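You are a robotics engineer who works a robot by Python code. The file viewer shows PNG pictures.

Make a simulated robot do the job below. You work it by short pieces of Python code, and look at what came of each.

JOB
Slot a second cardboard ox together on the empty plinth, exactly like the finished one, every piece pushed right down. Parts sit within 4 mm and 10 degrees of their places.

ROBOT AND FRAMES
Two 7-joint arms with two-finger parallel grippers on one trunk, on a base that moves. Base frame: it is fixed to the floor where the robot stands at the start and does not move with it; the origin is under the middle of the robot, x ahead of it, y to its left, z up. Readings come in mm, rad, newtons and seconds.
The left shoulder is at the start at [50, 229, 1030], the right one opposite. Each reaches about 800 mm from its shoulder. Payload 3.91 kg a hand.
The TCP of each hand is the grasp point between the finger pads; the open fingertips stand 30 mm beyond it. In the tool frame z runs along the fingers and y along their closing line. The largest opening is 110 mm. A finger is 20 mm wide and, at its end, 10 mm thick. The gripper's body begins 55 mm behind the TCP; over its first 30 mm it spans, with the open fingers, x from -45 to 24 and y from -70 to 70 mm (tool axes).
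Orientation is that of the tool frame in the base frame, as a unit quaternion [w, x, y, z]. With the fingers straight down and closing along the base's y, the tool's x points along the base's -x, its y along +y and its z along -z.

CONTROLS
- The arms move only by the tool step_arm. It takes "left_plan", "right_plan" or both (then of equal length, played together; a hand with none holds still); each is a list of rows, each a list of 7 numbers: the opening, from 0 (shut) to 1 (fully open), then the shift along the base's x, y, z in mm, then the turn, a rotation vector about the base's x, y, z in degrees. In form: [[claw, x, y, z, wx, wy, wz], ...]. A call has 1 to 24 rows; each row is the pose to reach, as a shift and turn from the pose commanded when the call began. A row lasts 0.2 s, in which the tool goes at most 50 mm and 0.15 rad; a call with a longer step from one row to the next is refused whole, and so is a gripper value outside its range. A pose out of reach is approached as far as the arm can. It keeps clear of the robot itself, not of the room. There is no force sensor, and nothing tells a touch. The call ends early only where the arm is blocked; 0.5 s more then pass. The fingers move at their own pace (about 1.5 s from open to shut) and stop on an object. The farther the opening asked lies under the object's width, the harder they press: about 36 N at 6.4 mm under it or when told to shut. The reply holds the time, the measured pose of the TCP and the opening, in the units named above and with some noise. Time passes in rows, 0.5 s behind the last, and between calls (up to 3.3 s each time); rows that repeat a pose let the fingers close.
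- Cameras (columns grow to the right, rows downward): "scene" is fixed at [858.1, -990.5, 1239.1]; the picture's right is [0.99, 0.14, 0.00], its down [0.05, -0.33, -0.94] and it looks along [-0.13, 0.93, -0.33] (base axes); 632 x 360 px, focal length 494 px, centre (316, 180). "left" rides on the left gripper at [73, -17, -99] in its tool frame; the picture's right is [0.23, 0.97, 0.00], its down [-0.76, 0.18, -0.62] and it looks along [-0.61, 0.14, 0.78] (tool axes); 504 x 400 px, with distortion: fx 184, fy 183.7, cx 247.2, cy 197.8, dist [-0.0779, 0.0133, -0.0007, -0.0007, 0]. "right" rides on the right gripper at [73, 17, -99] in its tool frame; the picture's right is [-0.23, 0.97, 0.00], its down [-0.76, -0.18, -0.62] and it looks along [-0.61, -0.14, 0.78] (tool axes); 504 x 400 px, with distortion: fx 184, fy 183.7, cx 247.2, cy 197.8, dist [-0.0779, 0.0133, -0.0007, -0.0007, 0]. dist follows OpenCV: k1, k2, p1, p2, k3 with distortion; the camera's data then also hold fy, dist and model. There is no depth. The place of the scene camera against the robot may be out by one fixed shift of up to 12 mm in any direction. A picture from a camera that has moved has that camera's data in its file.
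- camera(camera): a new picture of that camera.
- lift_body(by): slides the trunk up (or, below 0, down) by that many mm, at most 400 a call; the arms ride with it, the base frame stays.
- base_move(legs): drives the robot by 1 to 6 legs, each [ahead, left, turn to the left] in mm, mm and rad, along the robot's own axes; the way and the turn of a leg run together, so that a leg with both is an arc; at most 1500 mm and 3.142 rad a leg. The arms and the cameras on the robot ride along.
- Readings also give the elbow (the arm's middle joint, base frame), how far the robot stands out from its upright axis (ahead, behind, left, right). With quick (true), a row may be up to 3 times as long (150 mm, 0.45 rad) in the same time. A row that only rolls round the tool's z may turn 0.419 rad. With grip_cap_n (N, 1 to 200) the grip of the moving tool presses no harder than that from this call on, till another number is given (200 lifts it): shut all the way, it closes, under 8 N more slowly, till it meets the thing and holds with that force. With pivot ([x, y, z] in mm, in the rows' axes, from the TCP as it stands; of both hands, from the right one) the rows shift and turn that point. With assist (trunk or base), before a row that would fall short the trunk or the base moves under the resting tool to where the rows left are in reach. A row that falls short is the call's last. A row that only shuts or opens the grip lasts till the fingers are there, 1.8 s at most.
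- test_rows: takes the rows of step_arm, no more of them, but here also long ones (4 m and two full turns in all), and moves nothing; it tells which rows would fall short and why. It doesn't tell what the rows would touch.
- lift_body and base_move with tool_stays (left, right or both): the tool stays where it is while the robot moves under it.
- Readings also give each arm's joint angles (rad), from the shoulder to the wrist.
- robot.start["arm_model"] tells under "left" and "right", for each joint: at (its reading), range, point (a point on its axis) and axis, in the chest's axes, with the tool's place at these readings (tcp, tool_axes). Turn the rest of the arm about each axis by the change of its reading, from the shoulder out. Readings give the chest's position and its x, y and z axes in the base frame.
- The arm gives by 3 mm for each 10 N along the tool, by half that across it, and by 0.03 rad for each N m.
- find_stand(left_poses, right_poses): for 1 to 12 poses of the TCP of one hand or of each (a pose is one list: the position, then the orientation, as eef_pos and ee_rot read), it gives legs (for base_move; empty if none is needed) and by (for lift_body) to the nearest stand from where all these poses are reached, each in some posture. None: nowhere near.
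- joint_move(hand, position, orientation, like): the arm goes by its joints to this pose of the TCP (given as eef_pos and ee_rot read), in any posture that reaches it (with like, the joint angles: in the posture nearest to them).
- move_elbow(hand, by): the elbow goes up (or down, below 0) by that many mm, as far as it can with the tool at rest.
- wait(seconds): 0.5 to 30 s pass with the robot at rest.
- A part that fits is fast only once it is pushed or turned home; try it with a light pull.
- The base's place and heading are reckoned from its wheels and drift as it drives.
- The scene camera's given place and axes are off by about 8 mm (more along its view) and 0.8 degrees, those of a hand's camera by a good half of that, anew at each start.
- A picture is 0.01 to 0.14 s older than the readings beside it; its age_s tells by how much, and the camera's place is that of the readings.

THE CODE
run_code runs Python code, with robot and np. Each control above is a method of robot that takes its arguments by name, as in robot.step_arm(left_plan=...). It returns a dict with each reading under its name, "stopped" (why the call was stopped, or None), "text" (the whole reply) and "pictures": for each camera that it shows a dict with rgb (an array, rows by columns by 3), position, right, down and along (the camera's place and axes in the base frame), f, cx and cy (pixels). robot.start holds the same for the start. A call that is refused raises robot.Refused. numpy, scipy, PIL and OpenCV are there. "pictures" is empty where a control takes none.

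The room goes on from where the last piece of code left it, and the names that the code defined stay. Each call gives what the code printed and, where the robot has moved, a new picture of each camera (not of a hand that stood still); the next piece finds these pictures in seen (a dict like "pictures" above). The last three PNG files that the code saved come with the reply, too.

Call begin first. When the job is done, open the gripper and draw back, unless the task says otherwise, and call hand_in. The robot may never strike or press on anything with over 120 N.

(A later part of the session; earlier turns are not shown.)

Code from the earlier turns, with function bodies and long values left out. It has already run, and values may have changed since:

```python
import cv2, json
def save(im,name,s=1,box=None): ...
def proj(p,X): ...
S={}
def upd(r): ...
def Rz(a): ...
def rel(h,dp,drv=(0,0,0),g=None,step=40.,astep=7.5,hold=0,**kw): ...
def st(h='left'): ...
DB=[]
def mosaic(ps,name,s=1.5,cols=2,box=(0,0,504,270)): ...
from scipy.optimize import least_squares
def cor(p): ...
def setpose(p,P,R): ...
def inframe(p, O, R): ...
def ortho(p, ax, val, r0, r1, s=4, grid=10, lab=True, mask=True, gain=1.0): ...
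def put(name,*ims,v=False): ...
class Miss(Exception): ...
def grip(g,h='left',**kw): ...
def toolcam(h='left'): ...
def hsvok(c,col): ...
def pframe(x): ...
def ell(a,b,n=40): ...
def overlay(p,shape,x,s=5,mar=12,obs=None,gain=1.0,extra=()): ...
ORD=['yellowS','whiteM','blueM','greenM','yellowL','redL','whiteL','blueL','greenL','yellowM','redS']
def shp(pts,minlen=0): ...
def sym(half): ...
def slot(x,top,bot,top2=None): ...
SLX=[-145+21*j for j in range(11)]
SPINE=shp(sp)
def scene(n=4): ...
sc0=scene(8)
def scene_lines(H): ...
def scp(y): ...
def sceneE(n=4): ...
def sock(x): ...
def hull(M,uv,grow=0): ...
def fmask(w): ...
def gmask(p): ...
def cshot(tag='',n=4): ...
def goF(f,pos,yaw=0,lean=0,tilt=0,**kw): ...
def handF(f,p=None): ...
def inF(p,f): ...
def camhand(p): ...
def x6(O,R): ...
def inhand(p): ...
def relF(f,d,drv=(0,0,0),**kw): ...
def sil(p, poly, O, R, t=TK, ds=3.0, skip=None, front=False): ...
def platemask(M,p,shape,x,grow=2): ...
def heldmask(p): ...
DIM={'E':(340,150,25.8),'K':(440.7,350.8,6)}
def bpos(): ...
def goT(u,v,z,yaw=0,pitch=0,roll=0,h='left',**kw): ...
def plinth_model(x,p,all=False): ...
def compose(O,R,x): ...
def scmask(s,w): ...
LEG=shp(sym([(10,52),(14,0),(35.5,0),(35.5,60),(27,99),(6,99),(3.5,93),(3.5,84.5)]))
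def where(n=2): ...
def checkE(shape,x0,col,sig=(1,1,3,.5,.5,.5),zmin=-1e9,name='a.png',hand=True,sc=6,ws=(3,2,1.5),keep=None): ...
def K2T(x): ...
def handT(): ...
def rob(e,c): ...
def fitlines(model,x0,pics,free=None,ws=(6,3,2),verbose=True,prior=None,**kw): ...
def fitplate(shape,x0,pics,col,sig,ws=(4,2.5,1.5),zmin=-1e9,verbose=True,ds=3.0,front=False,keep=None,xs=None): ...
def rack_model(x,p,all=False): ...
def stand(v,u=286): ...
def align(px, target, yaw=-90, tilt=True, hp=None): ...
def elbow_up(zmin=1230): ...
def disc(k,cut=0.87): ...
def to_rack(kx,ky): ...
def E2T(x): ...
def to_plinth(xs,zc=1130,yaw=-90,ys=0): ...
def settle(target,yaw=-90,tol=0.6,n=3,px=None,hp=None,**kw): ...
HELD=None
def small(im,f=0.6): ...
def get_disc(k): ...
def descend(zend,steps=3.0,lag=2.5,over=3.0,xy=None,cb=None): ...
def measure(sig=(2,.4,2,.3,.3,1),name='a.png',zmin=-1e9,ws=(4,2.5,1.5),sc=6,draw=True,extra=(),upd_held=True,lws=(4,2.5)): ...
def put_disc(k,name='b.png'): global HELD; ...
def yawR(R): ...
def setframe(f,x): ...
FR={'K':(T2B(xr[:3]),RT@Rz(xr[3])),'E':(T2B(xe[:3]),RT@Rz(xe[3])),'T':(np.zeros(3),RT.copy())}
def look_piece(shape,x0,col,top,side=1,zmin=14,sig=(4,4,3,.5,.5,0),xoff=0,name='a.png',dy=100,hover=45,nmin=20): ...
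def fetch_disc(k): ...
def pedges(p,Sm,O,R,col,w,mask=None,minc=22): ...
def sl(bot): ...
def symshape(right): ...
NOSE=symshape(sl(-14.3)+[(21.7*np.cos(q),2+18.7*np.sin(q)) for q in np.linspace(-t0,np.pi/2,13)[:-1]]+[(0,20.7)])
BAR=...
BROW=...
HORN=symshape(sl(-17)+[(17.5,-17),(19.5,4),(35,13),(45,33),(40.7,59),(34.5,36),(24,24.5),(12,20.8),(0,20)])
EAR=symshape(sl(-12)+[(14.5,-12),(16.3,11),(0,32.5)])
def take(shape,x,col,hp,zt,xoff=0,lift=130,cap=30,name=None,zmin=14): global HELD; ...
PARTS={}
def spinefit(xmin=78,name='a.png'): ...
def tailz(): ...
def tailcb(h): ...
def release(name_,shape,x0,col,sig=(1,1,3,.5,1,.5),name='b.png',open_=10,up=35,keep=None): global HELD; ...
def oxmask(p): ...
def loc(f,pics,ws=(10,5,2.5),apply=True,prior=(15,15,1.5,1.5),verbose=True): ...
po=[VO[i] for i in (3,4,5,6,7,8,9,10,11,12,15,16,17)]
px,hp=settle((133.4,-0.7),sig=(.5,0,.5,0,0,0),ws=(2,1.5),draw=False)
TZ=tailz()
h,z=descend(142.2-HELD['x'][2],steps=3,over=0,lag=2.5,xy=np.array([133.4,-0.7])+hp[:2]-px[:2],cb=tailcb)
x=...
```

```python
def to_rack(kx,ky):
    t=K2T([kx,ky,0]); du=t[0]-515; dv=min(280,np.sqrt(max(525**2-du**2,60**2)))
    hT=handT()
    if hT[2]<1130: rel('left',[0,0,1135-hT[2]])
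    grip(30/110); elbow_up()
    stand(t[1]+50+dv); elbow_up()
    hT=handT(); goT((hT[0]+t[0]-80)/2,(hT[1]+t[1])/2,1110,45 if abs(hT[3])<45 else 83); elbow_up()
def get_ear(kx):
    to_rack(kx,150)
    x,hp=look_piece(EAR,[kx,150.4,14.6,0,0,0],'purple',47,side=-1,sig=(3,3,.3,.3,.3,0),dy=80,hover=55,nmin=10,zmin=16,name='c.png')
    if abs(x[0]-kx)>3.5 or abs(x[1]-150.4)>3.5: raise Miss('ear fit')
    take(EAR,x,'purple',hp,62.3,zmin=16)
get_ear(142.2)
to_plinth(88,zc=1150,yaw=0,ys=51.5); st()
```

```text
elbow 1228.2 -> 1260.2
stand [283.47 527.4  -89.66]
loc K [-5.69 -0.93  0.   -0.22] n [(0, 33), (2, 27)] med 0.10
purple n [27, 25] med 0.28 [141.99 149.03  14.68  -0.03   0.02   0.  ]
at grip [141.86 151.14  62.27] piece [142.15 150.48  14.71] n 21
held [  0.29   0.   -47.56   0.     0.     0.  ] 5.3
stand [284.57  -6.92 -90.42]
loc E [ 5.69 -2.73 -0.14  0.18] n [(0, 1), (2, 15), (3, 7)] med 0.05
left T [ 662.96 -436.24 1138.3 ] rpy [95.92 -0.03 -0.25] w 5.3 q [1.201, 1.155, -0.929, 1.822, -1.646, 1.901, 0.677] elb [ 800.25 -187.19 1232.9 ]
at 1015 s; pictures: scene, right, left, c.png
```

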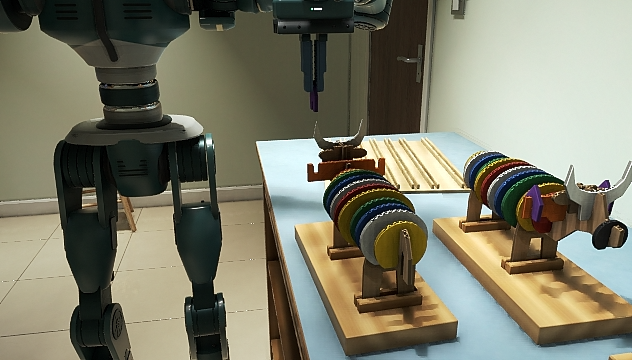

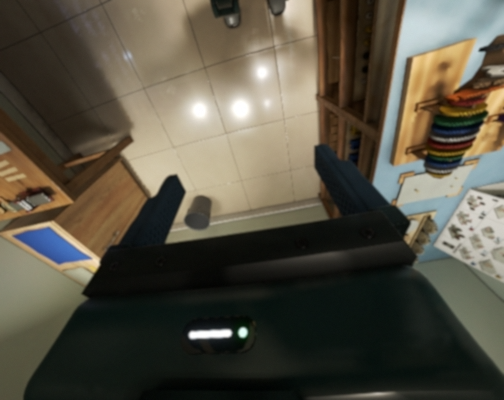

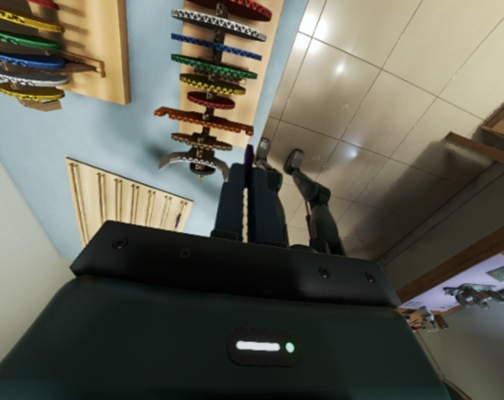

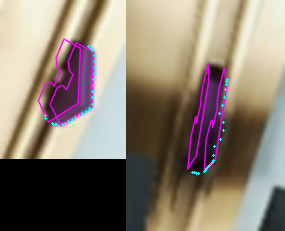

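```python
def oxparts():
    L=[(disc(k_),np.array([SLX[ORD.index(k_)],.3,103.3,-90,0,0]),k_[:-1]) for k_ in ORD if k_[:-1]!='white']
    b=PARTS['bar'][1][:6].copy(); b[3:]=[-90,0,0]
    return L+[(BAR,b,'orange')]
def locox(p,ws=(6,3,1.5),prior=(8,5,1.5,.7),apply=True,verbose=True):
    q=inF(heldmask(p),'E'); x=np.zeros(4); prior=np.array(prior,float)
    for w in ws:
        pp=inframe(q,x[:3],Rz(x[3])); X=[];N=[];E=[]
        for sh,xx,col in oxparts():
            O,R=pframe(xx); Sm=sil(pp,sh[0],O,R); Sm=Sm[Sm[:,2]>-5]; s,e=pedges(pp,Sm,O,R,col,w)
            X.append(O+s[:,:3]@R.T);N.append(s[:,-2:]);E.append(e)
        X,N,E=map(np.vstack,(X,N,E))
        f=lambda y:np.sum((proj(q,y[:3]+X@Rz(y[3]).T)-E)*N,1)
        x=least_squares(lambda y:np.r_[rob(f(y),.2*w+.1),y/prior*.8],x+1e-3).x
    if verbose: print('locox',x,len(X),'med %.2f'%np.median(np.abs(f(x))))
    if apply: setframe('E',x)
    return x
locox(cor(DB[-1]),ws=(8,5,3,1.5))
goF('E',[88,51,141+12+16-HELD['x'][2]],0,step=20); st()
def earcheck(side,name='a.png',draw=True):
    a=cshot('ear'); locox(a,ws=(3,1.5),prior=(3,3,1.5,.4)); aE=inF(heldmask(a),'E'); HO,HR=camhand(aE); s=sceneE()
    sh=inframe(s,HO,HR); sh['mask']=scmask(sh,a['w']); h=inhand(a)
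    hx,ob=fitplate(EAR,HELD['x'],[h,sh],'purple',(1,0,1,0,0,0),ws=(2.5,1.5)); HELD['x']=hx[:6]
    px=compose(HO,HR,hx)
    b0=PARTS['bar'][1][:6].copy(); b0[4]=0
    xb,o2=fitplate(BAR,b0,[aE],'orange',(1.5,1.5,0,1,0,0),ws=(2.5,1.5),keep=lambda p,Sm:Sm[:,2]>-10)
    s['mask']=sh['mask'].copy(); platemask(s['mask'],sh,EAR,hx,0)
    xs_,o3=fitplate(BAR,b0,[s],'orange',(0,1.5,1,0,0,1),ws=(2,1.5),keep=lambda p,Sm:(Sm[:,2]>2)|(np.abs(Sm[:,0])>50))
    s2=dict(s); s2['mask']=sh['mask']; xe_,o4=fitplate(EAR,px,[s2],'purple',(0,1.5,1,0,0,0),ws=(2,1.5))
    slotH=compose(*pframe(xb),[-side*51.3,0,3.5,0,0,0])[:3]; slotS=compose(*pframe(xs_),[-side*51.3,0,3.5,0,0,0])[:3]
    print(' hand cam: ear',px,'slot',slotH,'\n scene: ear',xe_[:3],'slot',slotS)
    if draw: put(name,overlay(aE,BAR,xb,5,obs=o2[0][3],mar=18,gain=1.3,extra=[O_+np.c_[EAR[0][:,0],0*EAR[0][:,0]+yy,EAR[0][:,1]]@R_.T for O_,R_ in [pframe(px)] for yy in(-3,3)]),overlay(s,BAR,xs_,6,obs=o3[0][3],mar=28,gain=1.3,extra=[O_+np.c_[EAR[0][:,0],0*EAR[0][:,0]+yy,EAR[0][:,1]]@R_.T for O_,R_ in [pframe(xe_)] for yy in(-3,3)]))
    return px,slotH,xe_,slotS,xb
px,sH,xe_,sS,xb=earcheck(1)
```

```text
locox [ 0.74 -0.5   0.06  0.55] 325 med 0.33
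left T [ 669.61 -429.85 1063.4 ] rpy [96.49  0.35  0.32] w 5.3 q [1.03, 1.216, -0.979, 1.862, -1.721, 1.689, 0.661] elb [ 809.1  -165.55 1216.4 ]
locox [-0.7  -0.79 -0.36  0.08] 270 med 0.30
purple n [22, 26] med 0.23 [  0.01   0.   -49.12   0.     0.     0.  ]
orange n [77] med 0.11 [ 88.05  -1.82 122.66 -90.06   0.    -0.38]
orange n [93] med 0.22 [ 87.8    0.73 122.46 -90.12   0.    -0.61]
purple n [24] med 0.11 [ 89.25  50.49 166.94  -0.21   0.31   0.3 ]
 hand cam: ear [ 89.25  50.32 167.19  -0.21   0.31   0.3 ] slot [ 88.1   49.5  125.82] 
 scene: ear [ 89.25  50.49 166.94] slot [ 87.91  52.06 125.41]
at 1017 s; pictures: scene, left, a.png
```

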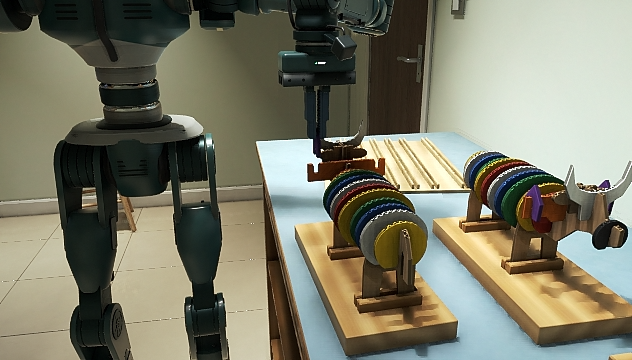

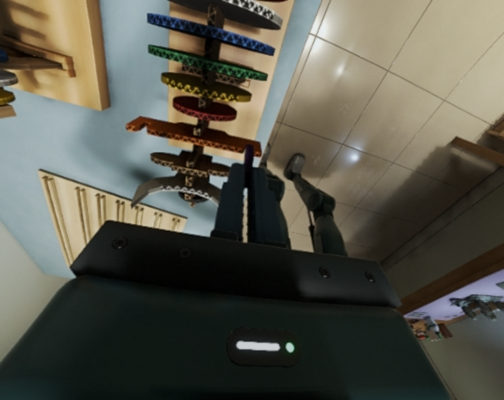

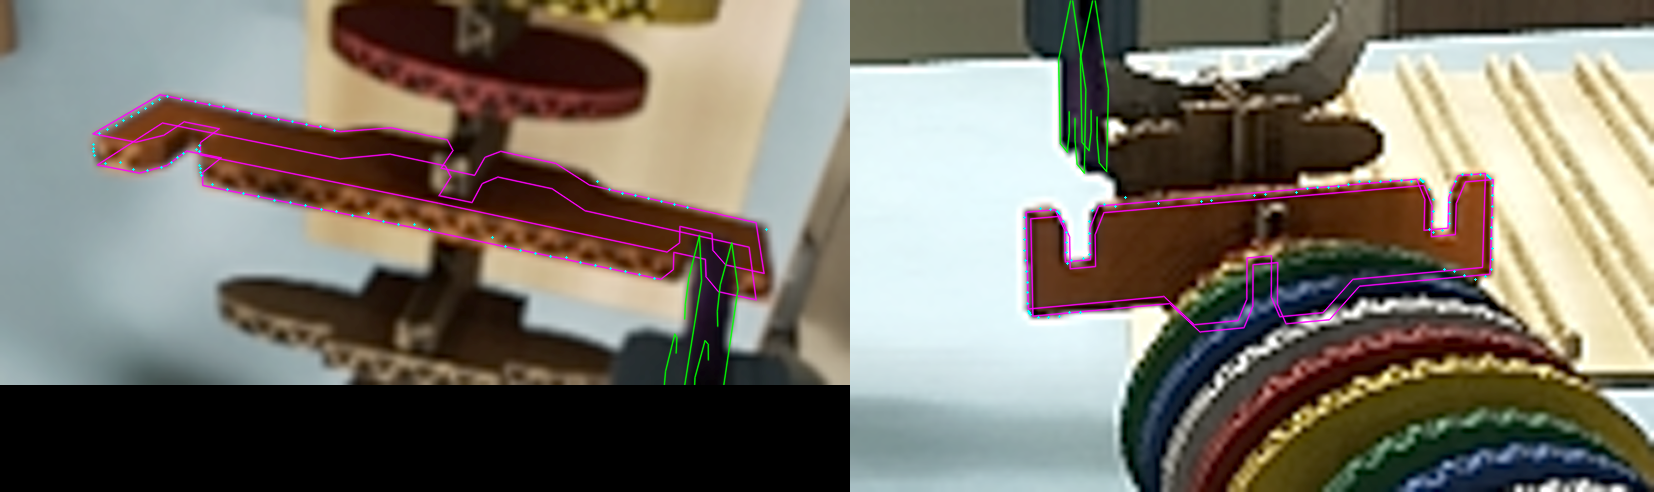

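```python
BAR=symshape(sl(-18)+[(18.5,-18),(27,-9),(65.8,-9),(65.8,18.8),(57.6,18.8),(55.1,12.8),(55.1,3.5),(48.1,3.5),(48.1,12.8),(45.6,18.8),(0,18.8)])
PARTS['bar']=(BAR,PARTS['bar'][1])
relF('E',[-1.2,1.2,-9],step=5)
px,sH,xe_,sS,xb=earcheck(1)
```

```text
locox [ 0.13 -0.17  0.41  0.02] 269 med 0.34
purple n [20, 20] med 0.29 [ -0.26   0.   -49.56   0.     0.     0.  ]
orange n [72] med 0.11 [ 87.89  -0.74 122.66 -90.02   0.    -0.38]
orange n [86] med 0.22 [ 87.8    0.67 122.31 -90.12   0.    -0.36]
purple n [20] med 0.10 [ 87.45  52.48 158.2   -0.2    0.3    0.28]
 hand cam: ear [ 87.45  52.45 158.17  -0.2    0.3    0.28] slot [ 87.91  50.58 125.82] 
 scene: ear [ 87.45  52.48 158.2 ] slot [ 87.91  51.99 125.49]
at 1018 s; pictures: scene, left, a.png
```

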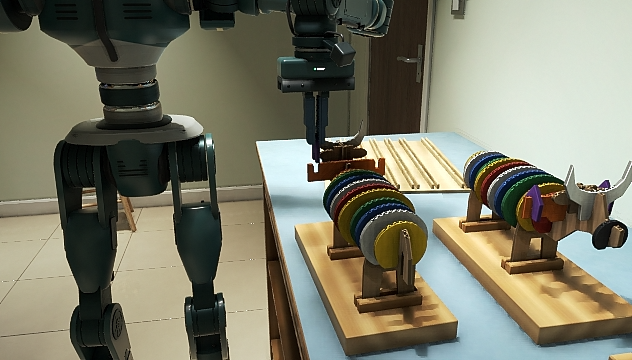

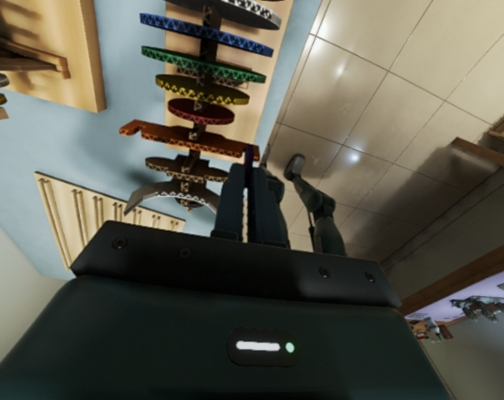

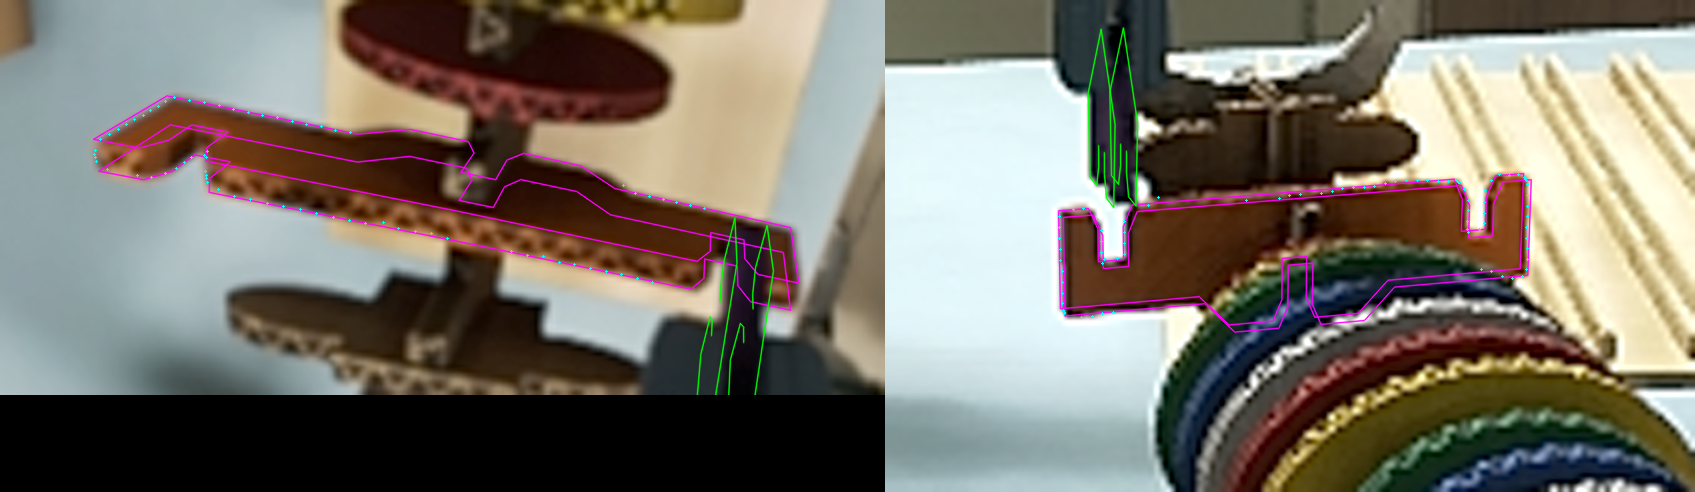

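```python
where_plinth=where
def where(n=2):
    a=cshot('w',n); x=locox(a,ws=(3,1.5),prior=(3,3,1.5,.4),apply=False,verbose=False)
    q=inframe(inF(a,'E'),x[:3],Rz(x[3])); return x6(*camhand(q)),x
def bartilt():
    b0=PARTS['bar'][1][:6].copy(); b0[4]=0
    x,_=fitplate(BAR,b0,[sceneE(2)],'orange',(0,1.5,2,0,0,3),ws=(3,1.5),keep=lambda p,Sm:((Sm[:,2]>2)&(np.abs(Sm[:,0])<30))|(np.abs(Sm[:,0])>63),verbose=False); return x[[1,2,5]]
def earcb(h):
    b=bartilt()-BT; BL.append(b)
    if abs(b[2])>2.5 or abs(b[1])>1.5: print('BAR MOVED',b,h[2]); return True
    return tailcb(h)
def put_ear(name_,side,px,target):
    global TZ,BT,BL,HELD
    relF('E',[target[0]-px[0],target[1]-px[1],0]); TZ=tailz(); BT=bartilt(); BL=[]
    hxy=np.array(target)-HELD['x'][:2]+[0.25,-0.25]
    h,z=descend(127-HELD['x'][2],steps=2.5,over=0,lag=2.5,xy=hxy,cb=earcb); print('bar',np.array(BL)[:,2])
    if h[2]+HELD['x'][2]>129.5: raise Miss('ear not down')
    grip(10/110); upd(robot.wait(seconds=0.5)); relF('E',[0,0,40],step=7); HELD=None
    a=cshot('chk'); locox(a,ws=(3,1.5),prior=(3,3,1.5,.4)); ps=[sceneE(),inF(a,'E')]
    x,ob=fitplate(EAR,[target[0],target[1],125.5,0,0,0],ps,'purple',(1,1,3,.5,1,.5),ws=(3,2,1.5)); PARTS[name_]=(EAR,x)
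    put('b.png',*[overlay(p,EAR,x,6,obs=o[3],mar=25,gain=1.3) for p,o in zip(ps,ob)]); print('tail',tailz()-TZ,'bar',bartilt()-BT)
put_ear('earL',1,px,(87.9,51.6))
```

```text
205:+0.3(-0.5,0.3) 203:-0.3(-0.5,0.3) 200:-1.0(-0.5,0.3) 198:-0.9(-0.4,0.3) 195:-0.5(0.6,-0.1) 193:-0.3(0.4,0.1) 190:-0.8(-0.1,0.3) 188:-0.7(-0.2,0.3) 185:-0.5(-0.1,0.4) 183:-0.3(-0.3,0.4) 180:-0.2(-0.6,-0.2) 178:-0.2(-0.2,0.5) 177:-0.0(-0.5,-0.2)
end [ 87.9   51.17 176.54  -0.01   0.32   0.33] w 5.3 short by -0.0
bar [-0.14  0.   -0.09 -0.37 -0.28 -0.05 -0.32 -0.14 -0.22 -0.33  0.51 -0.25  0.6 ]
locox [ 0.02 -0.37  0.23  0.04] 290 med 0.37
purple n [18, 34] med 0.16 [ 88.29  52.38 124.34   0.18  -0.58  -0.02]
tail 0.009365963350688844 bar [-0.03 -0.24 -2.06]
at 1036 s; pictures: scene, left, b.png
```

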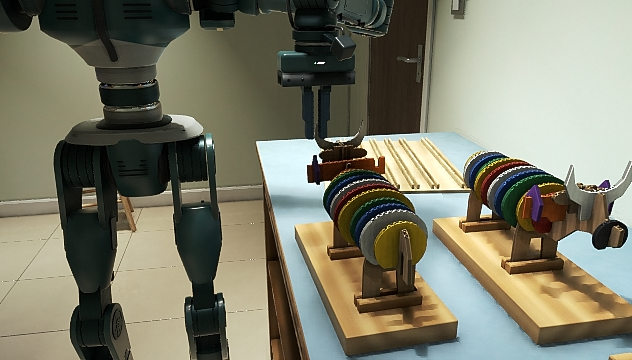

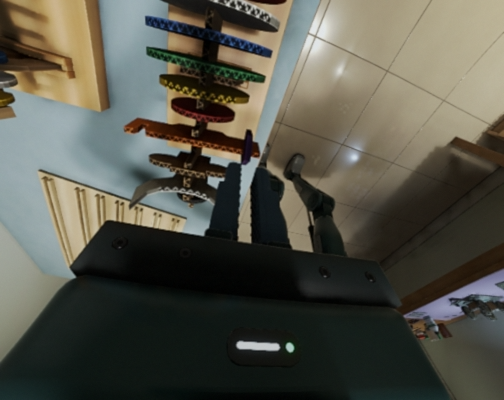

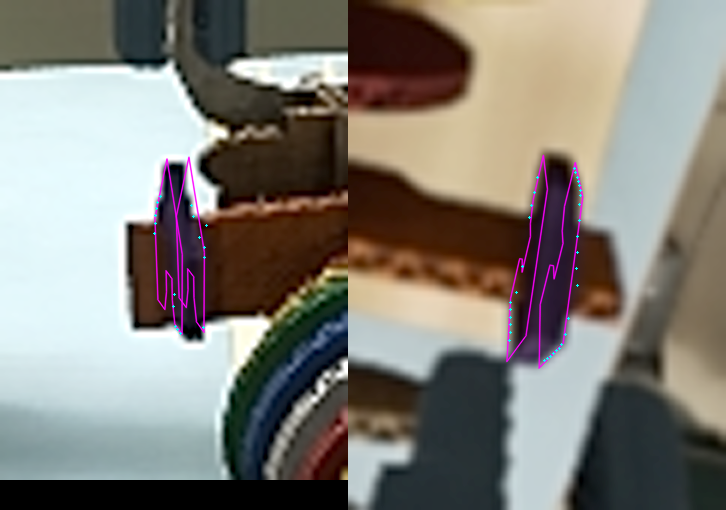

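```python
xb_,_=fitplate(BAR,np.r_[PARTS['bar'][1][:4],0,-2.4],[sceneE()],'orange',(0,0,1,0,0,2),ws=(2,1.5),keep=lambda p,Sm:((Sm[:,2]>2)&(np.abs(Sm[:,0])<30))|(np.abs(Sm[:,0])>63)|(Sm[:,0]>40))
PARTS['bar']=(BAR,xb_[:6])
def oxparts():
    L=[(disc(k_),np.array([SLX[ORD.index(k_)],.3,103.3,-90,0,0]),k_[:-1]) for k_ in ORD if k_[:-1]!='white']
    b=PARTS['bar'][1][:6].copy(); b[3:5]=[-90,0]
    return L+[(BAR,b,'orange')]
get_ear(-142.2)
hT=handT(); rel('left',[0,0,1150-hT[2]]); b=bpos(); t=E2T([88,-52,0])
goT(t[0]+30,b[1]-400,1150,93.7); elbow_up(); stand(t[1]+430); elbow_up()
goF('E',[88,-52,293],0); locox(cshot('ear'),ws=(10,6,3,1.5)); st()
```

```text
orange n [61] med 0.37 [ 87.8   -0.45 121.67 -90.12   0.    -3.27]
stand [285.52 248.11 -89.92]
loc K [-2.71 -9.32  0.   -0.79] n [(1, 28), (2, 21)] med 0.07
purple n [28, 27] med 0.33 [-141.37  149.82   14.56    0.01    0.05    0.  ]
at grip [-140.54  148.73   61.67] piece [-141.08  149.22   14.59] n 21
held [ -0.54   0.   -47.08   0.     0.     0.  ] 5.4
stand [277.39   8.1  -89.82]
locox [-0.91  4.03 -1.77  0.48] 345 med 0.39
left T [ 773.   -419.73 1140.9 ] rpy [96.08  0.03 -0.16] w 5.4 q [1.101, 1.25, -0.785, 1.588, -1.717, 1.904, 0.321] elb [ 812.52 -135.9  1234.5 ]
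at 1057 s; pictures: scene, right, left, c.png
```

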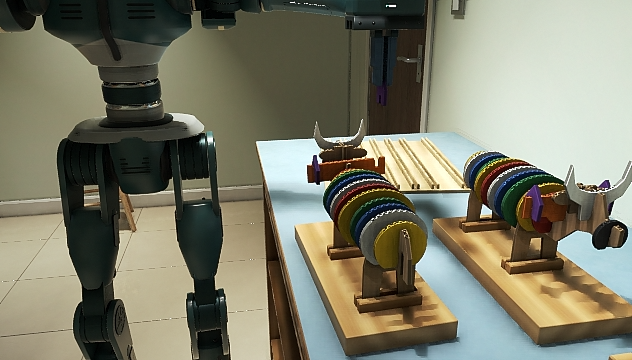

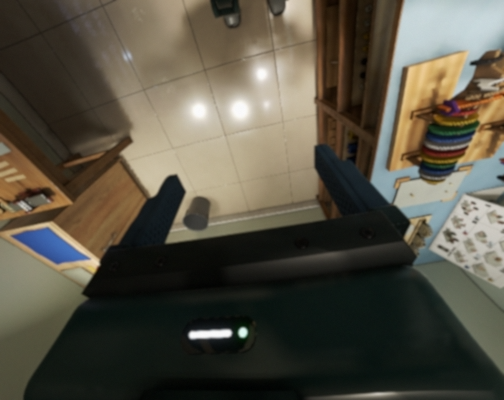

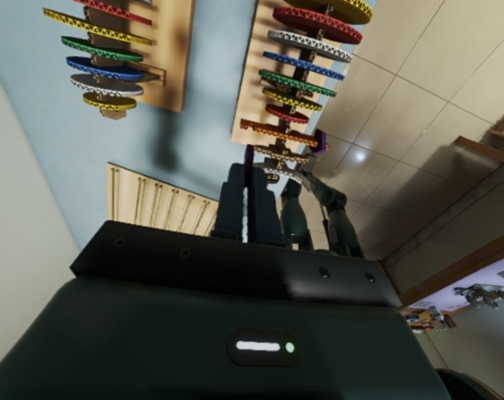

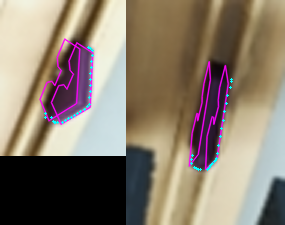

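```python
goF('E',[88,-51,170-HELD['x'][2]],0,step=20); print(FR['E'][0][2])
px,sH,xe_,sS,xb=earcheck(-1)
```

```text
845.5990547839589
locox [ 0.3  -0.61  0.75  0.02] 283 med 0.49
purple n [22, 29] med 0.59 [ -0.43   0.   -48.8    0.     0.     0.  ]
orange n [61] med 0.26 [ 88.02  -0.16 121.67 -90.23   0.    -3.27]
orange n [85] med 0.32 [ 87.8    0.43 121.94 -90.12   0.    -2.8 ]
purple n [30] med 0.27 [ 88.23 -50.28 168.21  -0.37  -0.08   0.18]
 hand cam: ear [ 88.23 -51.29 168.84  -0.37  -0.08   0.18] slot [ 87.81 -51.18 128.09] 
 scene: ear [ 88.23 -50.28 168.21] slot [ 87.69 -50.64 127.94]
at 1058 s; pictures: scene, left, a.png
```

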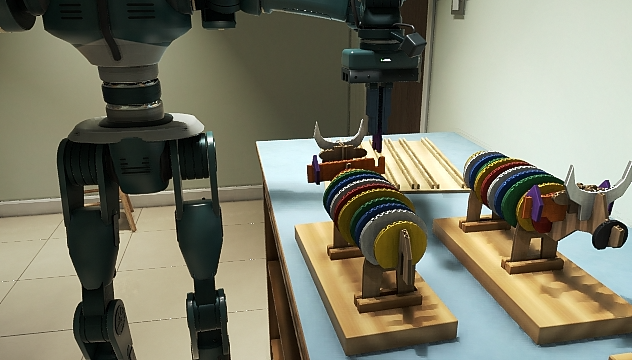

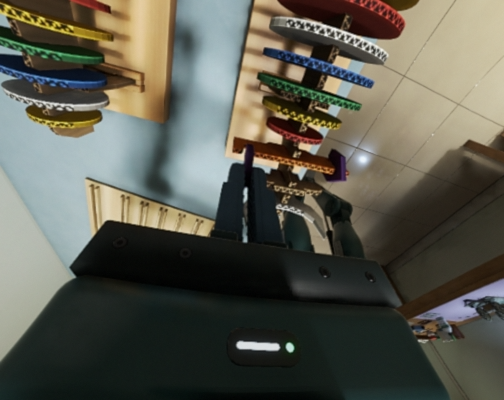

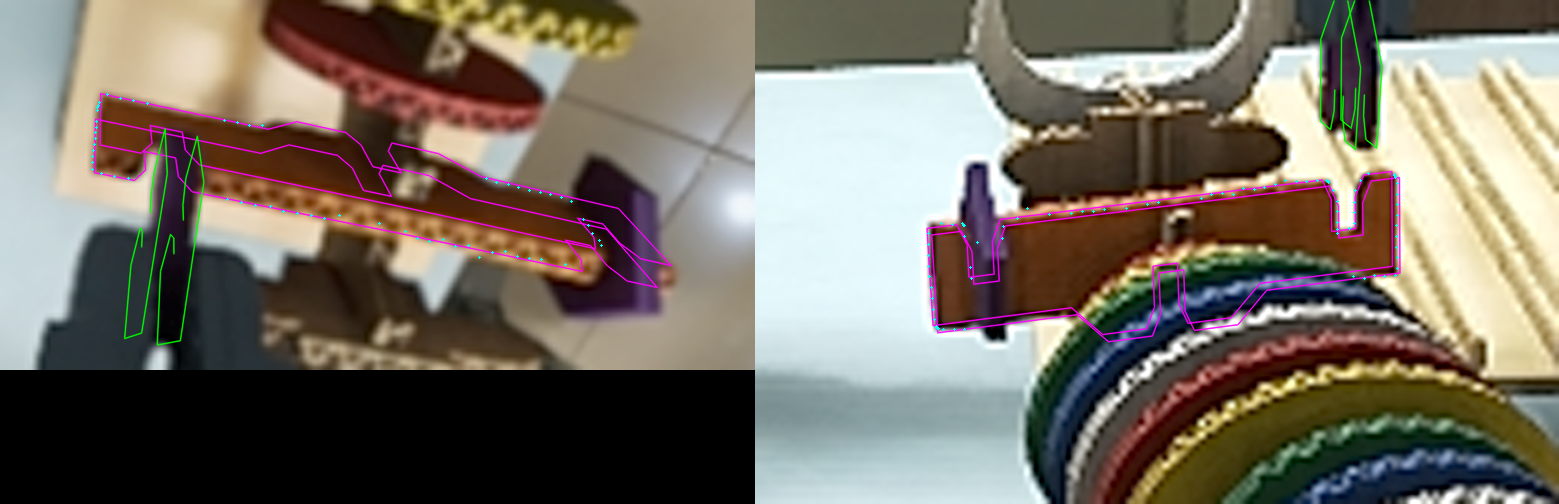

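```python
def earcb(h):
    b=bartilt()-BT; BL.append(b); low=h[2]+HELD['x'][2]<131
    if b[2]>(4.5 if low else 3.3) or b[2]<-2 or abs(b[1])>1.5: print('BAR MOVED',b,h[2]); return True
    return tailcb(h)
relF('E',[0,0,-8],step=4)
put_ear('earR',-1,px,(87.9,-51.2)); print(bartilt())
```

```text
206:+1.1(-0.6,-0.2) 204:+0.1(0.6,-0.4) 201:+0.2(0.6,-0.4) 199:-0.3(0.4,-0.4) 196:-0.6(0.3,-0.3) 194:-0.6(0.5,-0.3) 191:+0.4(0.4,-0.2) 189:+0.9(0.6,0.1) 186:+0.0(0.6,0.1) 184:-0.5(0.3,-0.2) 181:-0.6(0.3,-0.2) 179:-0.2(0.3,-0.3) 176:-1.0(-1.0,-0.7) 176:-1.4(-0.7,-0.2)
end [ 87.85 -51.6  174.43  -0.71  -0.13   0.13] w 5.4 short by -1.4
bar [-0.    0.01 -0.    0.02  0.11  0.08  0.04  0.69  0.92  1.54  0.18  1.59  1.56  2.32]
locox [-0.09  0.35  0.72  0.12] 268 med 0.44
purple n [20, 38] med 0.26 [ 88.83 -51.53 124.16   0.11   0.31   0.03]
tail -0.027472255974529958 bar [0.53 0.1  1.94]
[  0.95 121.38  -1.13]
at 1078 s; pictures: scene, left, b.png
```

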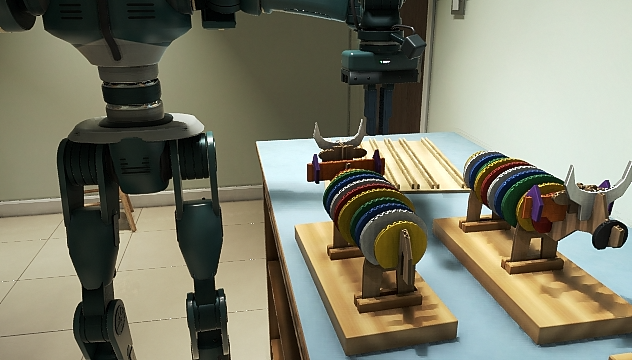

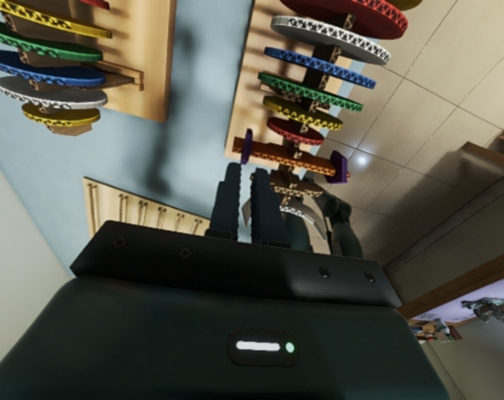

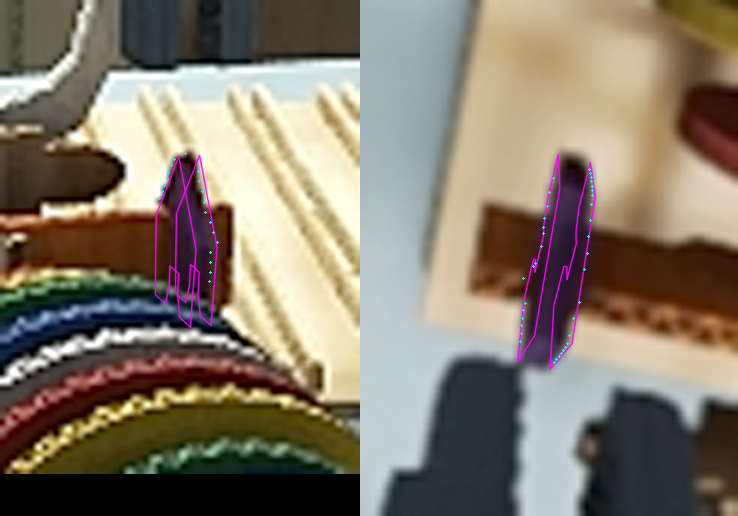

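```python
where=where_plinth
relF('E',[0,0,90]); grip(1.0); goF('E',[60,40,300],-45); goF('E',[60,40,300],-90); elbow_up()
stand(-60); NV=[]
for pos,tl in (([70,10,295],-10),([-60,10,290],-10),([-60,110,250],-30),([90,120,250],-30),([90,140,200],-45),([95,150,185],-68),([-20,150,185],-68),([-90,150,185],-68)):
    try:
        goF('E',pos,-90,0,tl); NV.append(cshot('final',6))
    except Miss as e: print(pos,str(e)[:150])
st(); loc('E',NV[:4],ws=(8,4,2),prior=(10,10,1,1))
mosaic(NV,'a.png')
```

```text
stand [289.77 -61.76 -90.09]
go miss left [-2.9   4.2  -0.07] 0.4
left T [ 587.75 -622.21 1034.3 ] rpy [  6.32 -67.94   0.46] w 109.8 q [1.623, 0.052, -2.435, 0.937, -1.738, 1.854, -0.696] elb [ 541.62 -425.89 1265.3 ]
loc E [ 0.28  2.15 -0.63 -0.64] n [(0, 9), (1, 4), (0, 2), (1, 7), (0, 11), (1, 15), (0, 18), (1, 12), (3, 1)] med 0.11
at 1097 s; pictures: scene, right, left, a.png
```

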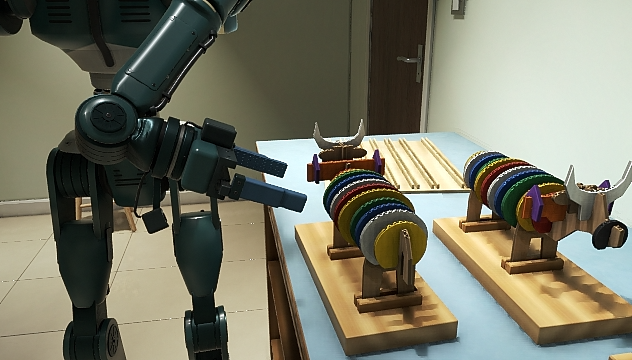

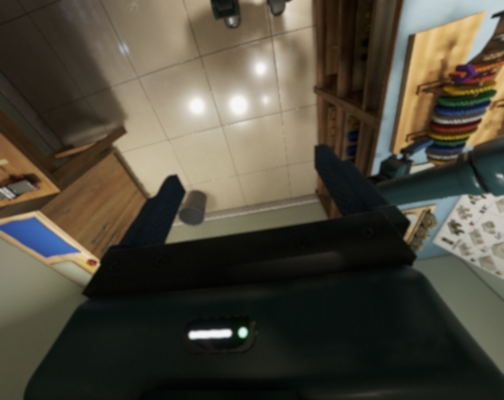

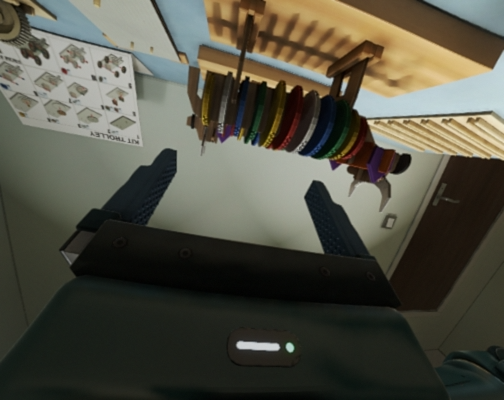

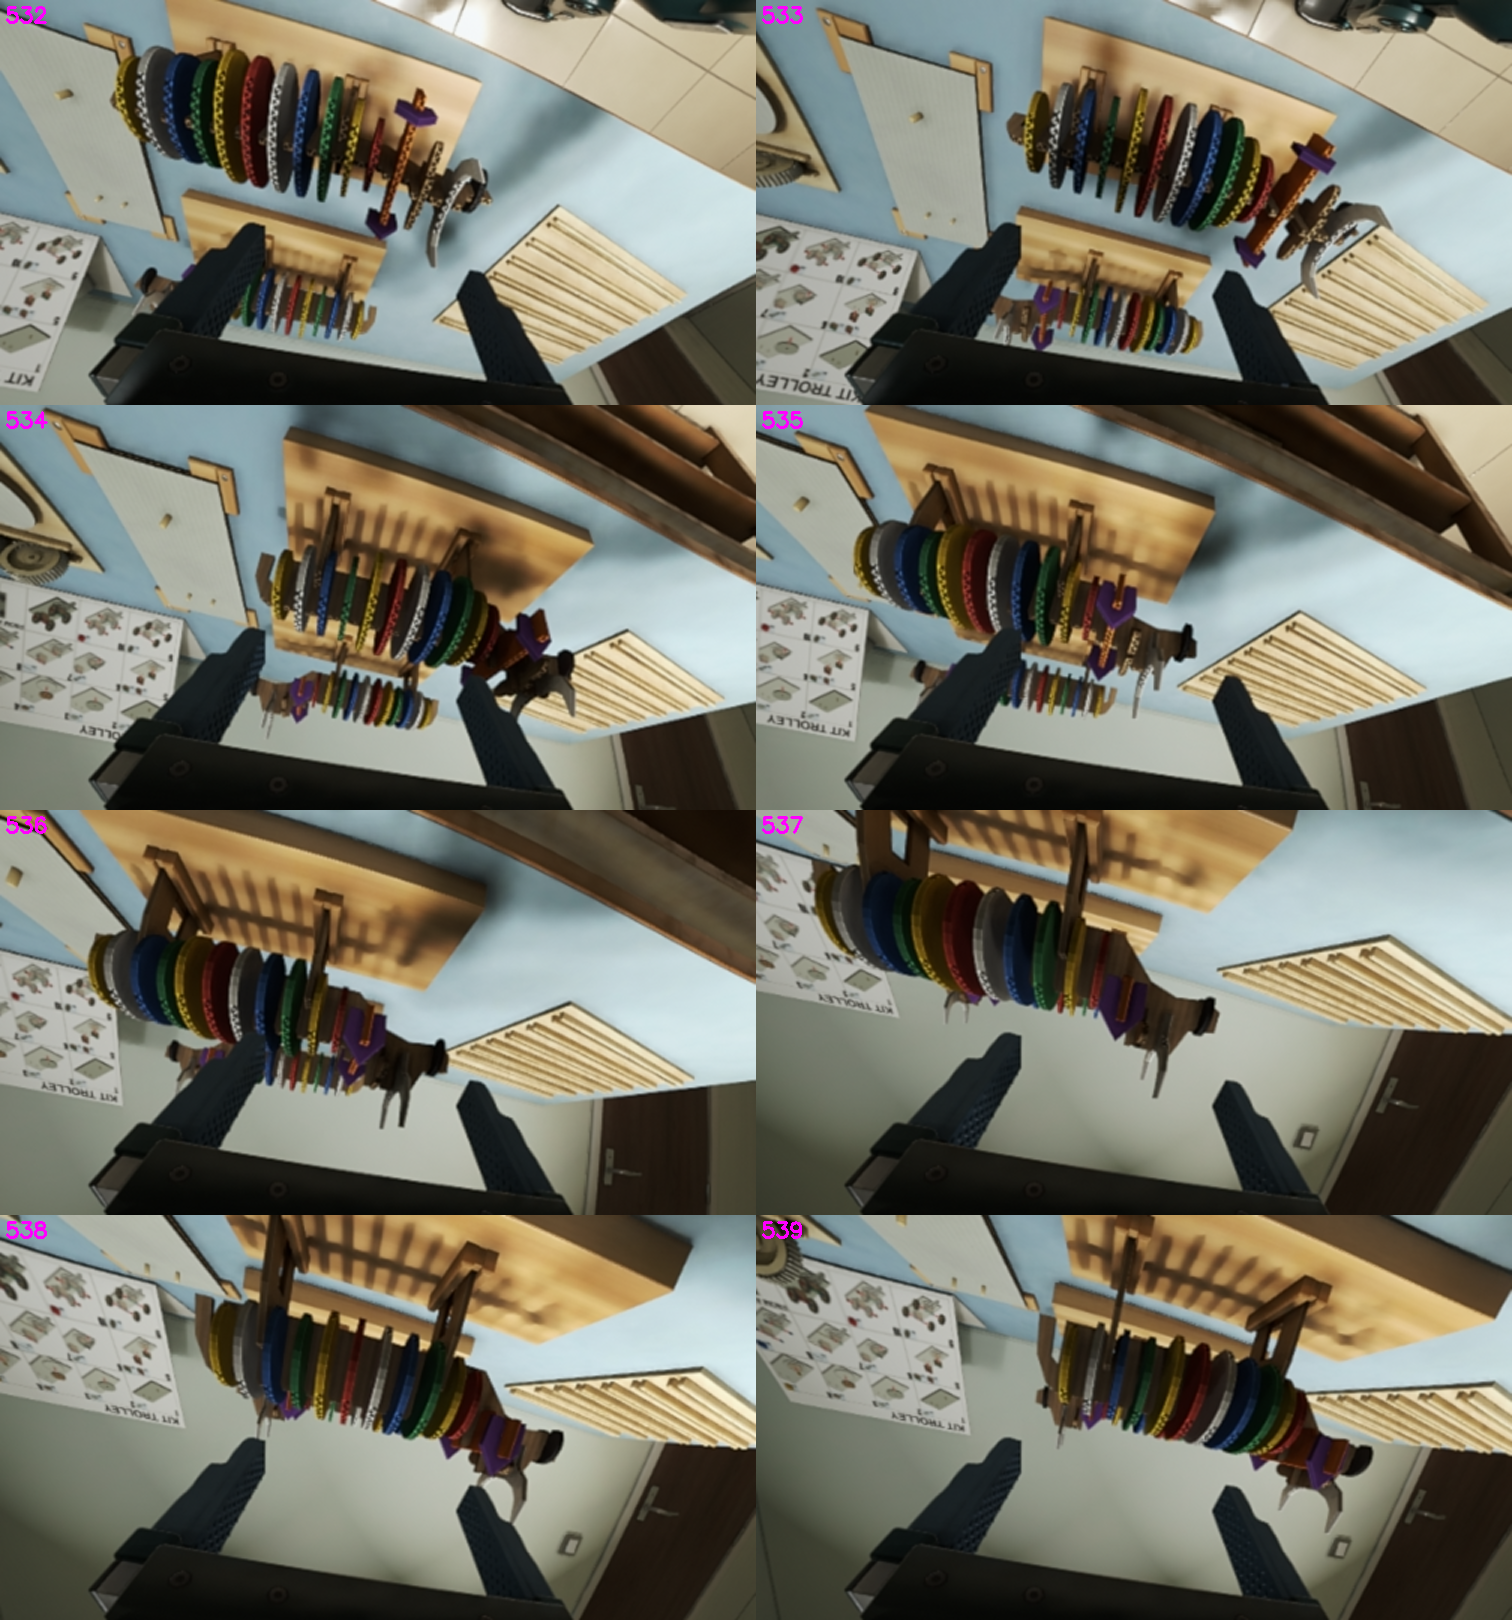

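```python
def pm3(x,p,all=False):
    out=plinth_model(x,p,all)
    if not all:
        full=plinth_model(x,p,True); c=(p['position']-x[:3])@Rz(x[3])
        if c[1]>75: out[5]=full[5]
    return out
ps=[inF(p,'E') for p in NV]
xf,ob,r=fitlines(pm3,[0,0,0,0,*DIM['E']],[oxmask(heldmask(p)|{k_:v_ for k_,v_ in q.items() if k_ in('position','right','down','along')}) for p,q in zip(NV,ps)],free=[0,1,2,3],ws=(6,3,2),prior=[10,10,2,1,1,1,1])
setframe('E',xf); ps=[inF(p,'E') for p in NV]
items=[(k_,disc(k_),[SLX[j],0,103.5,90,0,0],k_[:-1],None) for j,k_ in enumerate(ORD)]
items+=[('bar',BAR,[88,0,122,90,0,0],'orange',None),('brow',BROW,[110.7,0,141,90,0,0],'brown',lambda p,Sm:np.abs(Sm[:,0])>18),('horn',HORN,[133.4,0,140.5,90,0,0],'white',lambda p,Sm:Sm[:,2]>10),('nose',NOSE,[168,0,117,90,0,0],'black',None),('earL',EAR,[88,52,125,0,0,0],'purple',None),('earR',EAR,[88,-51.3,125,0,0,0],'purple',None),('legF',LEG,[33.5,0,1,90,0,0],'brown',lambda p,Sm:(Sm[:,2]<56)&(Sm[:,2]>16)),('legR',LEG,[-113.5,0,1,90,0,0],'brown',lambda p,Sm:(Sm[:,2]<56)&(Sm[:,2]>16)),('spine',SPINE,[0,0,-.5,0,0,0],'brown',lambda p,Sm:(Sm[:,0]>78)|(Sm[:,0]<-153)|(Sm[:,2]<71))]
for nm,sh,x0,col,kp in items:
    n_,o1_=fitplate(sh,x0,ps,col,(2,2,3,2,2,2),ws=(3,2,1.5),keep=kp,verbose=False)
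    m_,o2_=fitplate(sh,x0,po,col,(2,2,3,2,2,2),ws=(3,2,1.5),keep=kp,verbose=False)
    print('%-8s'%nm,'new',n_[:3],'diff mm',n_[:3]-m_[:3],'deg',n_[3:6]-m_[3:6],sum(len(o[3]) for o in o1_))
put('a.png',ortho(ps[5],1,0,(-190,200),(-10,220),3.5,gain=1.5,grid=20),v=True)
```

```text
n 484 med 0.17 x [  0.08  -1.45   1.72   0.15 340.   150.    25.8 ]
yellowS  new [-144.98    0.6   102.93] diff mm [-0.12 -0.2  -0.94] deg [-0.99  0.09 -0.84] 336
whiteM   new [-124.28    0.34  102.79] diff mm [-0.41 -0.52 -0.68] deg [-0.41  0.76  2.16] 328
blueM    new [-102.96    0.56  103.24] diff mm [ 0.09 -0.18 -0.28] deg [-0.05  0.16  1.26] 443
greenM   new [-82.1    0.55 103.33] diff mm [-0.21 -0.13 -0.33] deg [-0.4   0.25 -0.05] 365
yellowL  new [-61.14   0.99 103.21] diff mm [-0.03  0.31 -0.22] deg [ 0.54 -0.3  -0.83] 460
redL     new [-40.12   1.06 103.24] diff mm [ 0.26  0.47 -0.63] deg [ 0.42 -0.28  0.08] 570
whiteL   new [-19.04   1.1  104.06] diff mm [0.45 0.71 0.03] deg [ 0.38 -0.22  0.65] 362
blueL    new [  1.88   1.04 103.47] diff mm [ 0.09  0.45 -0.5 ] deg [ 0.78  0.12 -0.18] 566
greenL   new [ 22.73   0.95 103.32] diff mm [-0.06  0.41 -0.61] deg [0.54 0.07 0.3 ] 629
yellowM  new [ 43.97   0.86 102.81] diff mm [-0.17  0.19 -0.9 ] deg [-0.31  0.46 -1.19] 391
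redS     new [ 64.89   0.76 102.  ] diff mm [-0.02 -0.23 -1.34] deg [0.94 0.59 3.27] 387
bar      new [ 88.47  -0.07 122.  ] diff mm [ 0.28 -1.9  -1.1 ] deg [ 0.59 -0.81  0.51] 552
brow     new [110.38   0.9  141.47] diff mm [-0.39  0.1  -0.13] deg [-0.   -0.88  0.27] 187
horn     new [133.11  -0.29 140.39] diff mm [-0.96 -1.23 -0.42] deg [ 1.37  0.95 -1.23] 538
nose     new [167.49   1.62 117.47] diff mm [-0.47  1.05  0.09] deg [ 3.27 -0.52  1.54] 267
earL     new [ 87.43  52.67 125.51] diff mm [-0.59 -0.67  0.03] deg [ 0.73  0.17 -1.63] 350
earR     new [ 88.28 -51.42 124.24] diff mm [ 0.37 -0.81 -1.78] deg [-0.18 -0.68 -1.08] 216
legF     new [33.39 -0.25  0.93] diff mm [-0.15 -1.04 -0.51] deg [-0.1  -0.32 -1.94] 277
legR     new [-114.16   -0.71    1.16] diff mm [-0.7  -1.86 -0.82] deg [-0.47 -0.24  0.11] 282
spine    new [ 0.43  0.86 -0.68] diff mm [ 0.05  0.15 -0.37] deg [ 0.16  1.08 -0.06] 1132
at 1097 s; pictures: a.png
```

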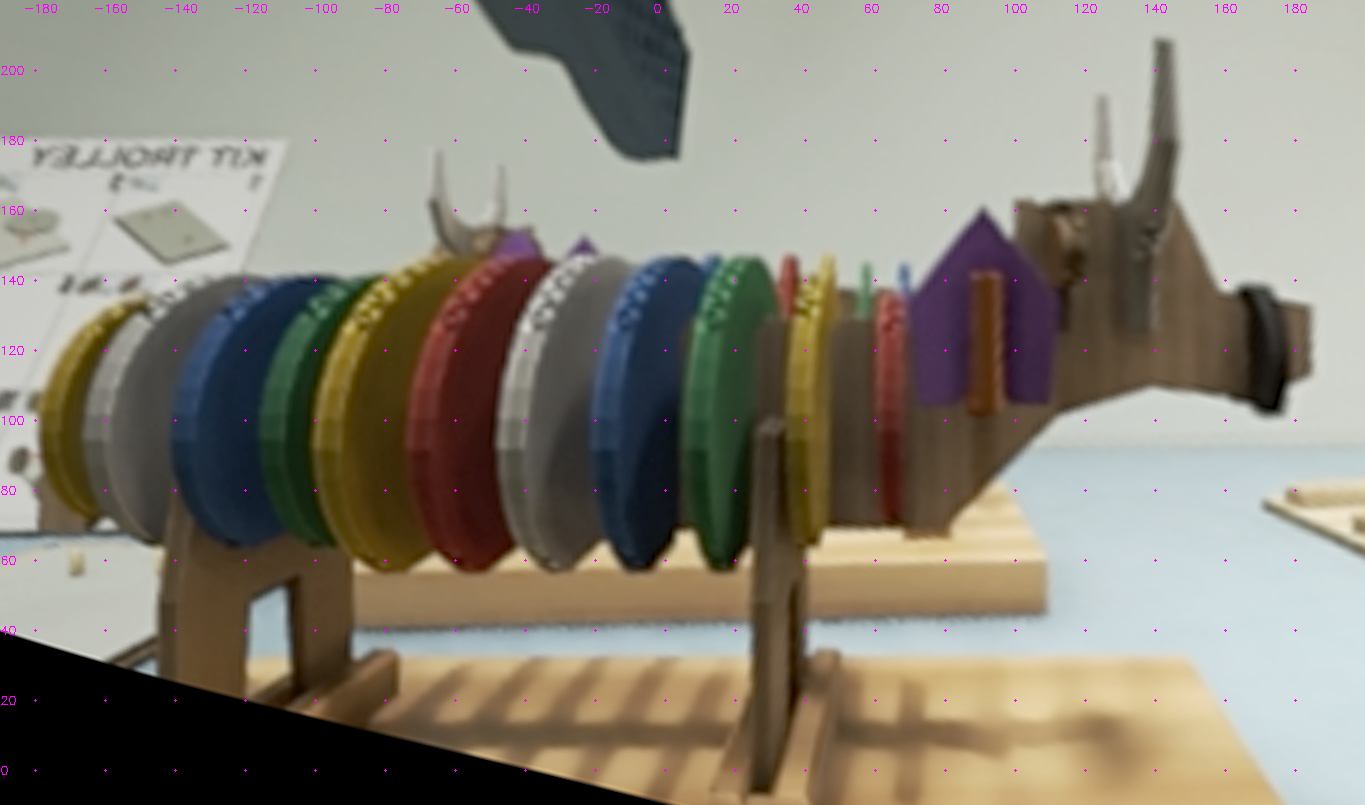

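```python
s1=scene(8)['rgb']
goF('E',[-90,170,300],-90,0,-50); goT(520,-500,1230,-30,0); st()
upd(robot.wait(seconds=5)); s2=scene(8)['rgb']
def shift(a,b,box):
    f=lambda im:cv2.cvtColor(im[box[1]:box[3],box[0]:box[2]],cv2.COLOR_RGB2GRAY).astype(np.float32)
    W=np.eye(2,3,dtype=np.float32); cc,W=cv2.findTransformECC(f(a),f(b),W,cv2.MOTION_TRANSLATION); return round(cc,2),W[:,2]
for nm,box in (('model ox',(460,140,632,275)),('model plinth',(520,300,632,355)),('new plinth',(335,315,465,360)),('rack',(425,180,465,197))): print(nm,shift(sc0['rgb'],s2,box))
print('new ox since the check',shift(s1,s2,(310,120,430,300)),S['left_gripper_width'],S['right_gripper_width'])
save(s2,'a.png',3.5,(280,100,632,360))
```

```text
left T [ 542.39 -499.25 1229.9 ] rpy [-27.69  -0.25  -0.21] w 109.8 q [2.142, 0.862, -1.827, 1.792, -1.178, 1.67, -1.201] elb [ 753.35 -288.45 1380.2 ]
model ox (0.99, array([-0.03,  0.04], dtype=float32))
model plinth (1.0, array([-0.04,  0.03], dtype=float32))
new plinth (0.91, array([-0.39,  0.35], dtype=float32))
rack (0.87, array([-0.17,  0.12], dtype=float32))
new ox since the check (0.99, array([-0.03, -0.07], dtype=float32)) 109.8 110.3
at 1106 s; pictures: scene, left, a.png
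```

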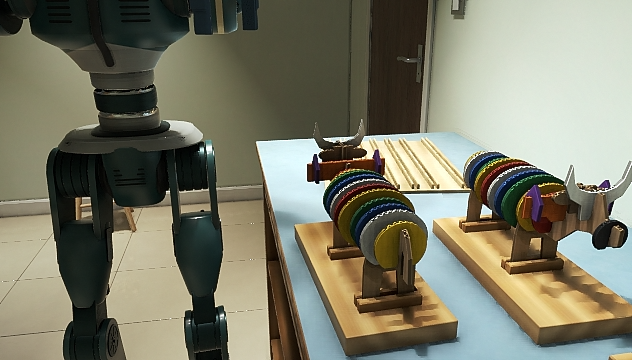

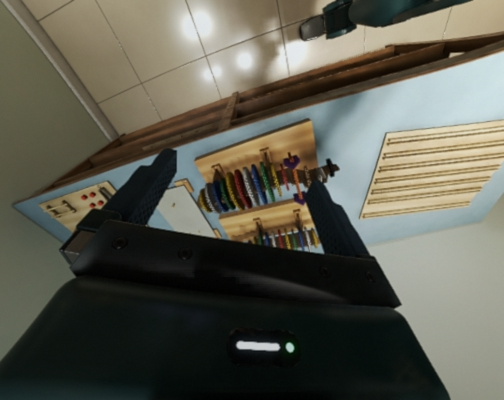

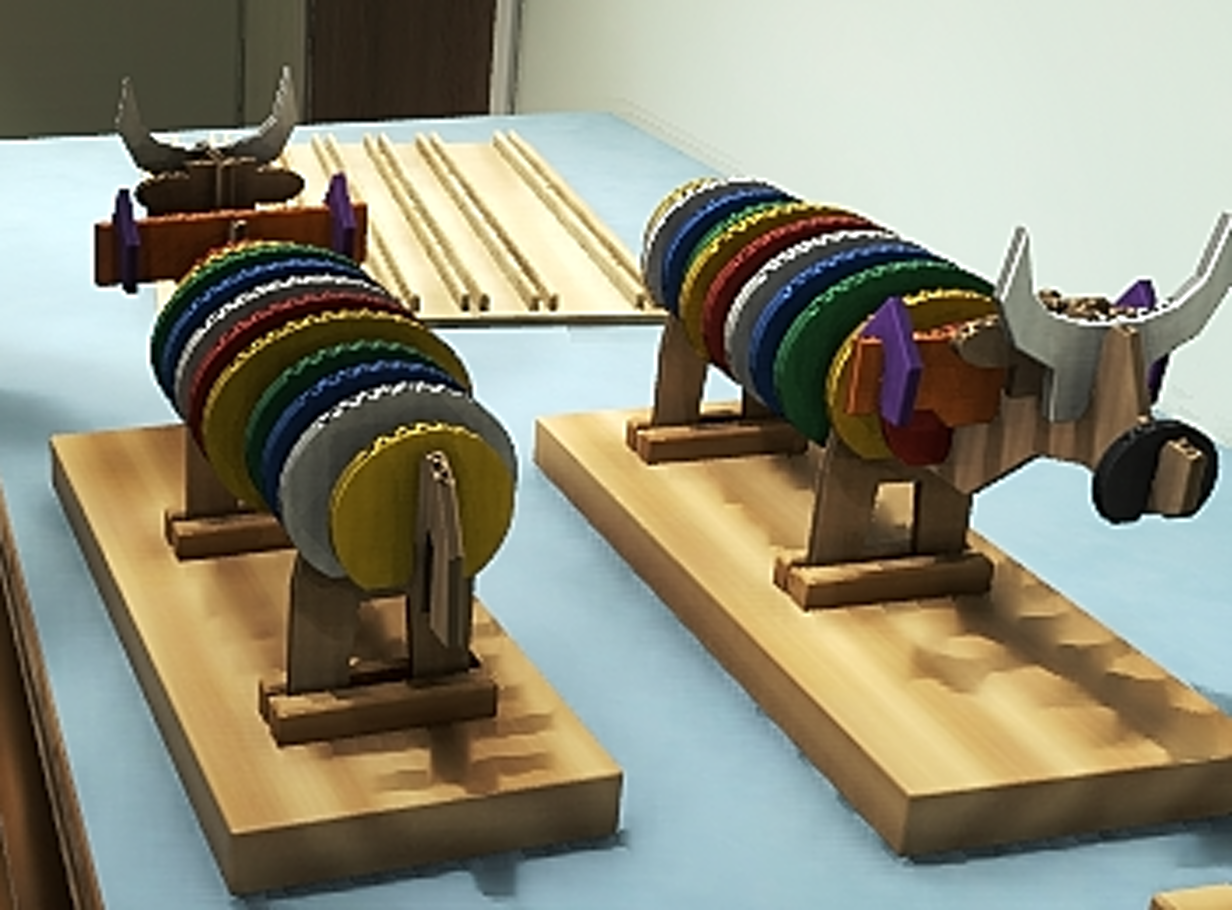

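Request:
hand_in()

```text
Handed in.
```

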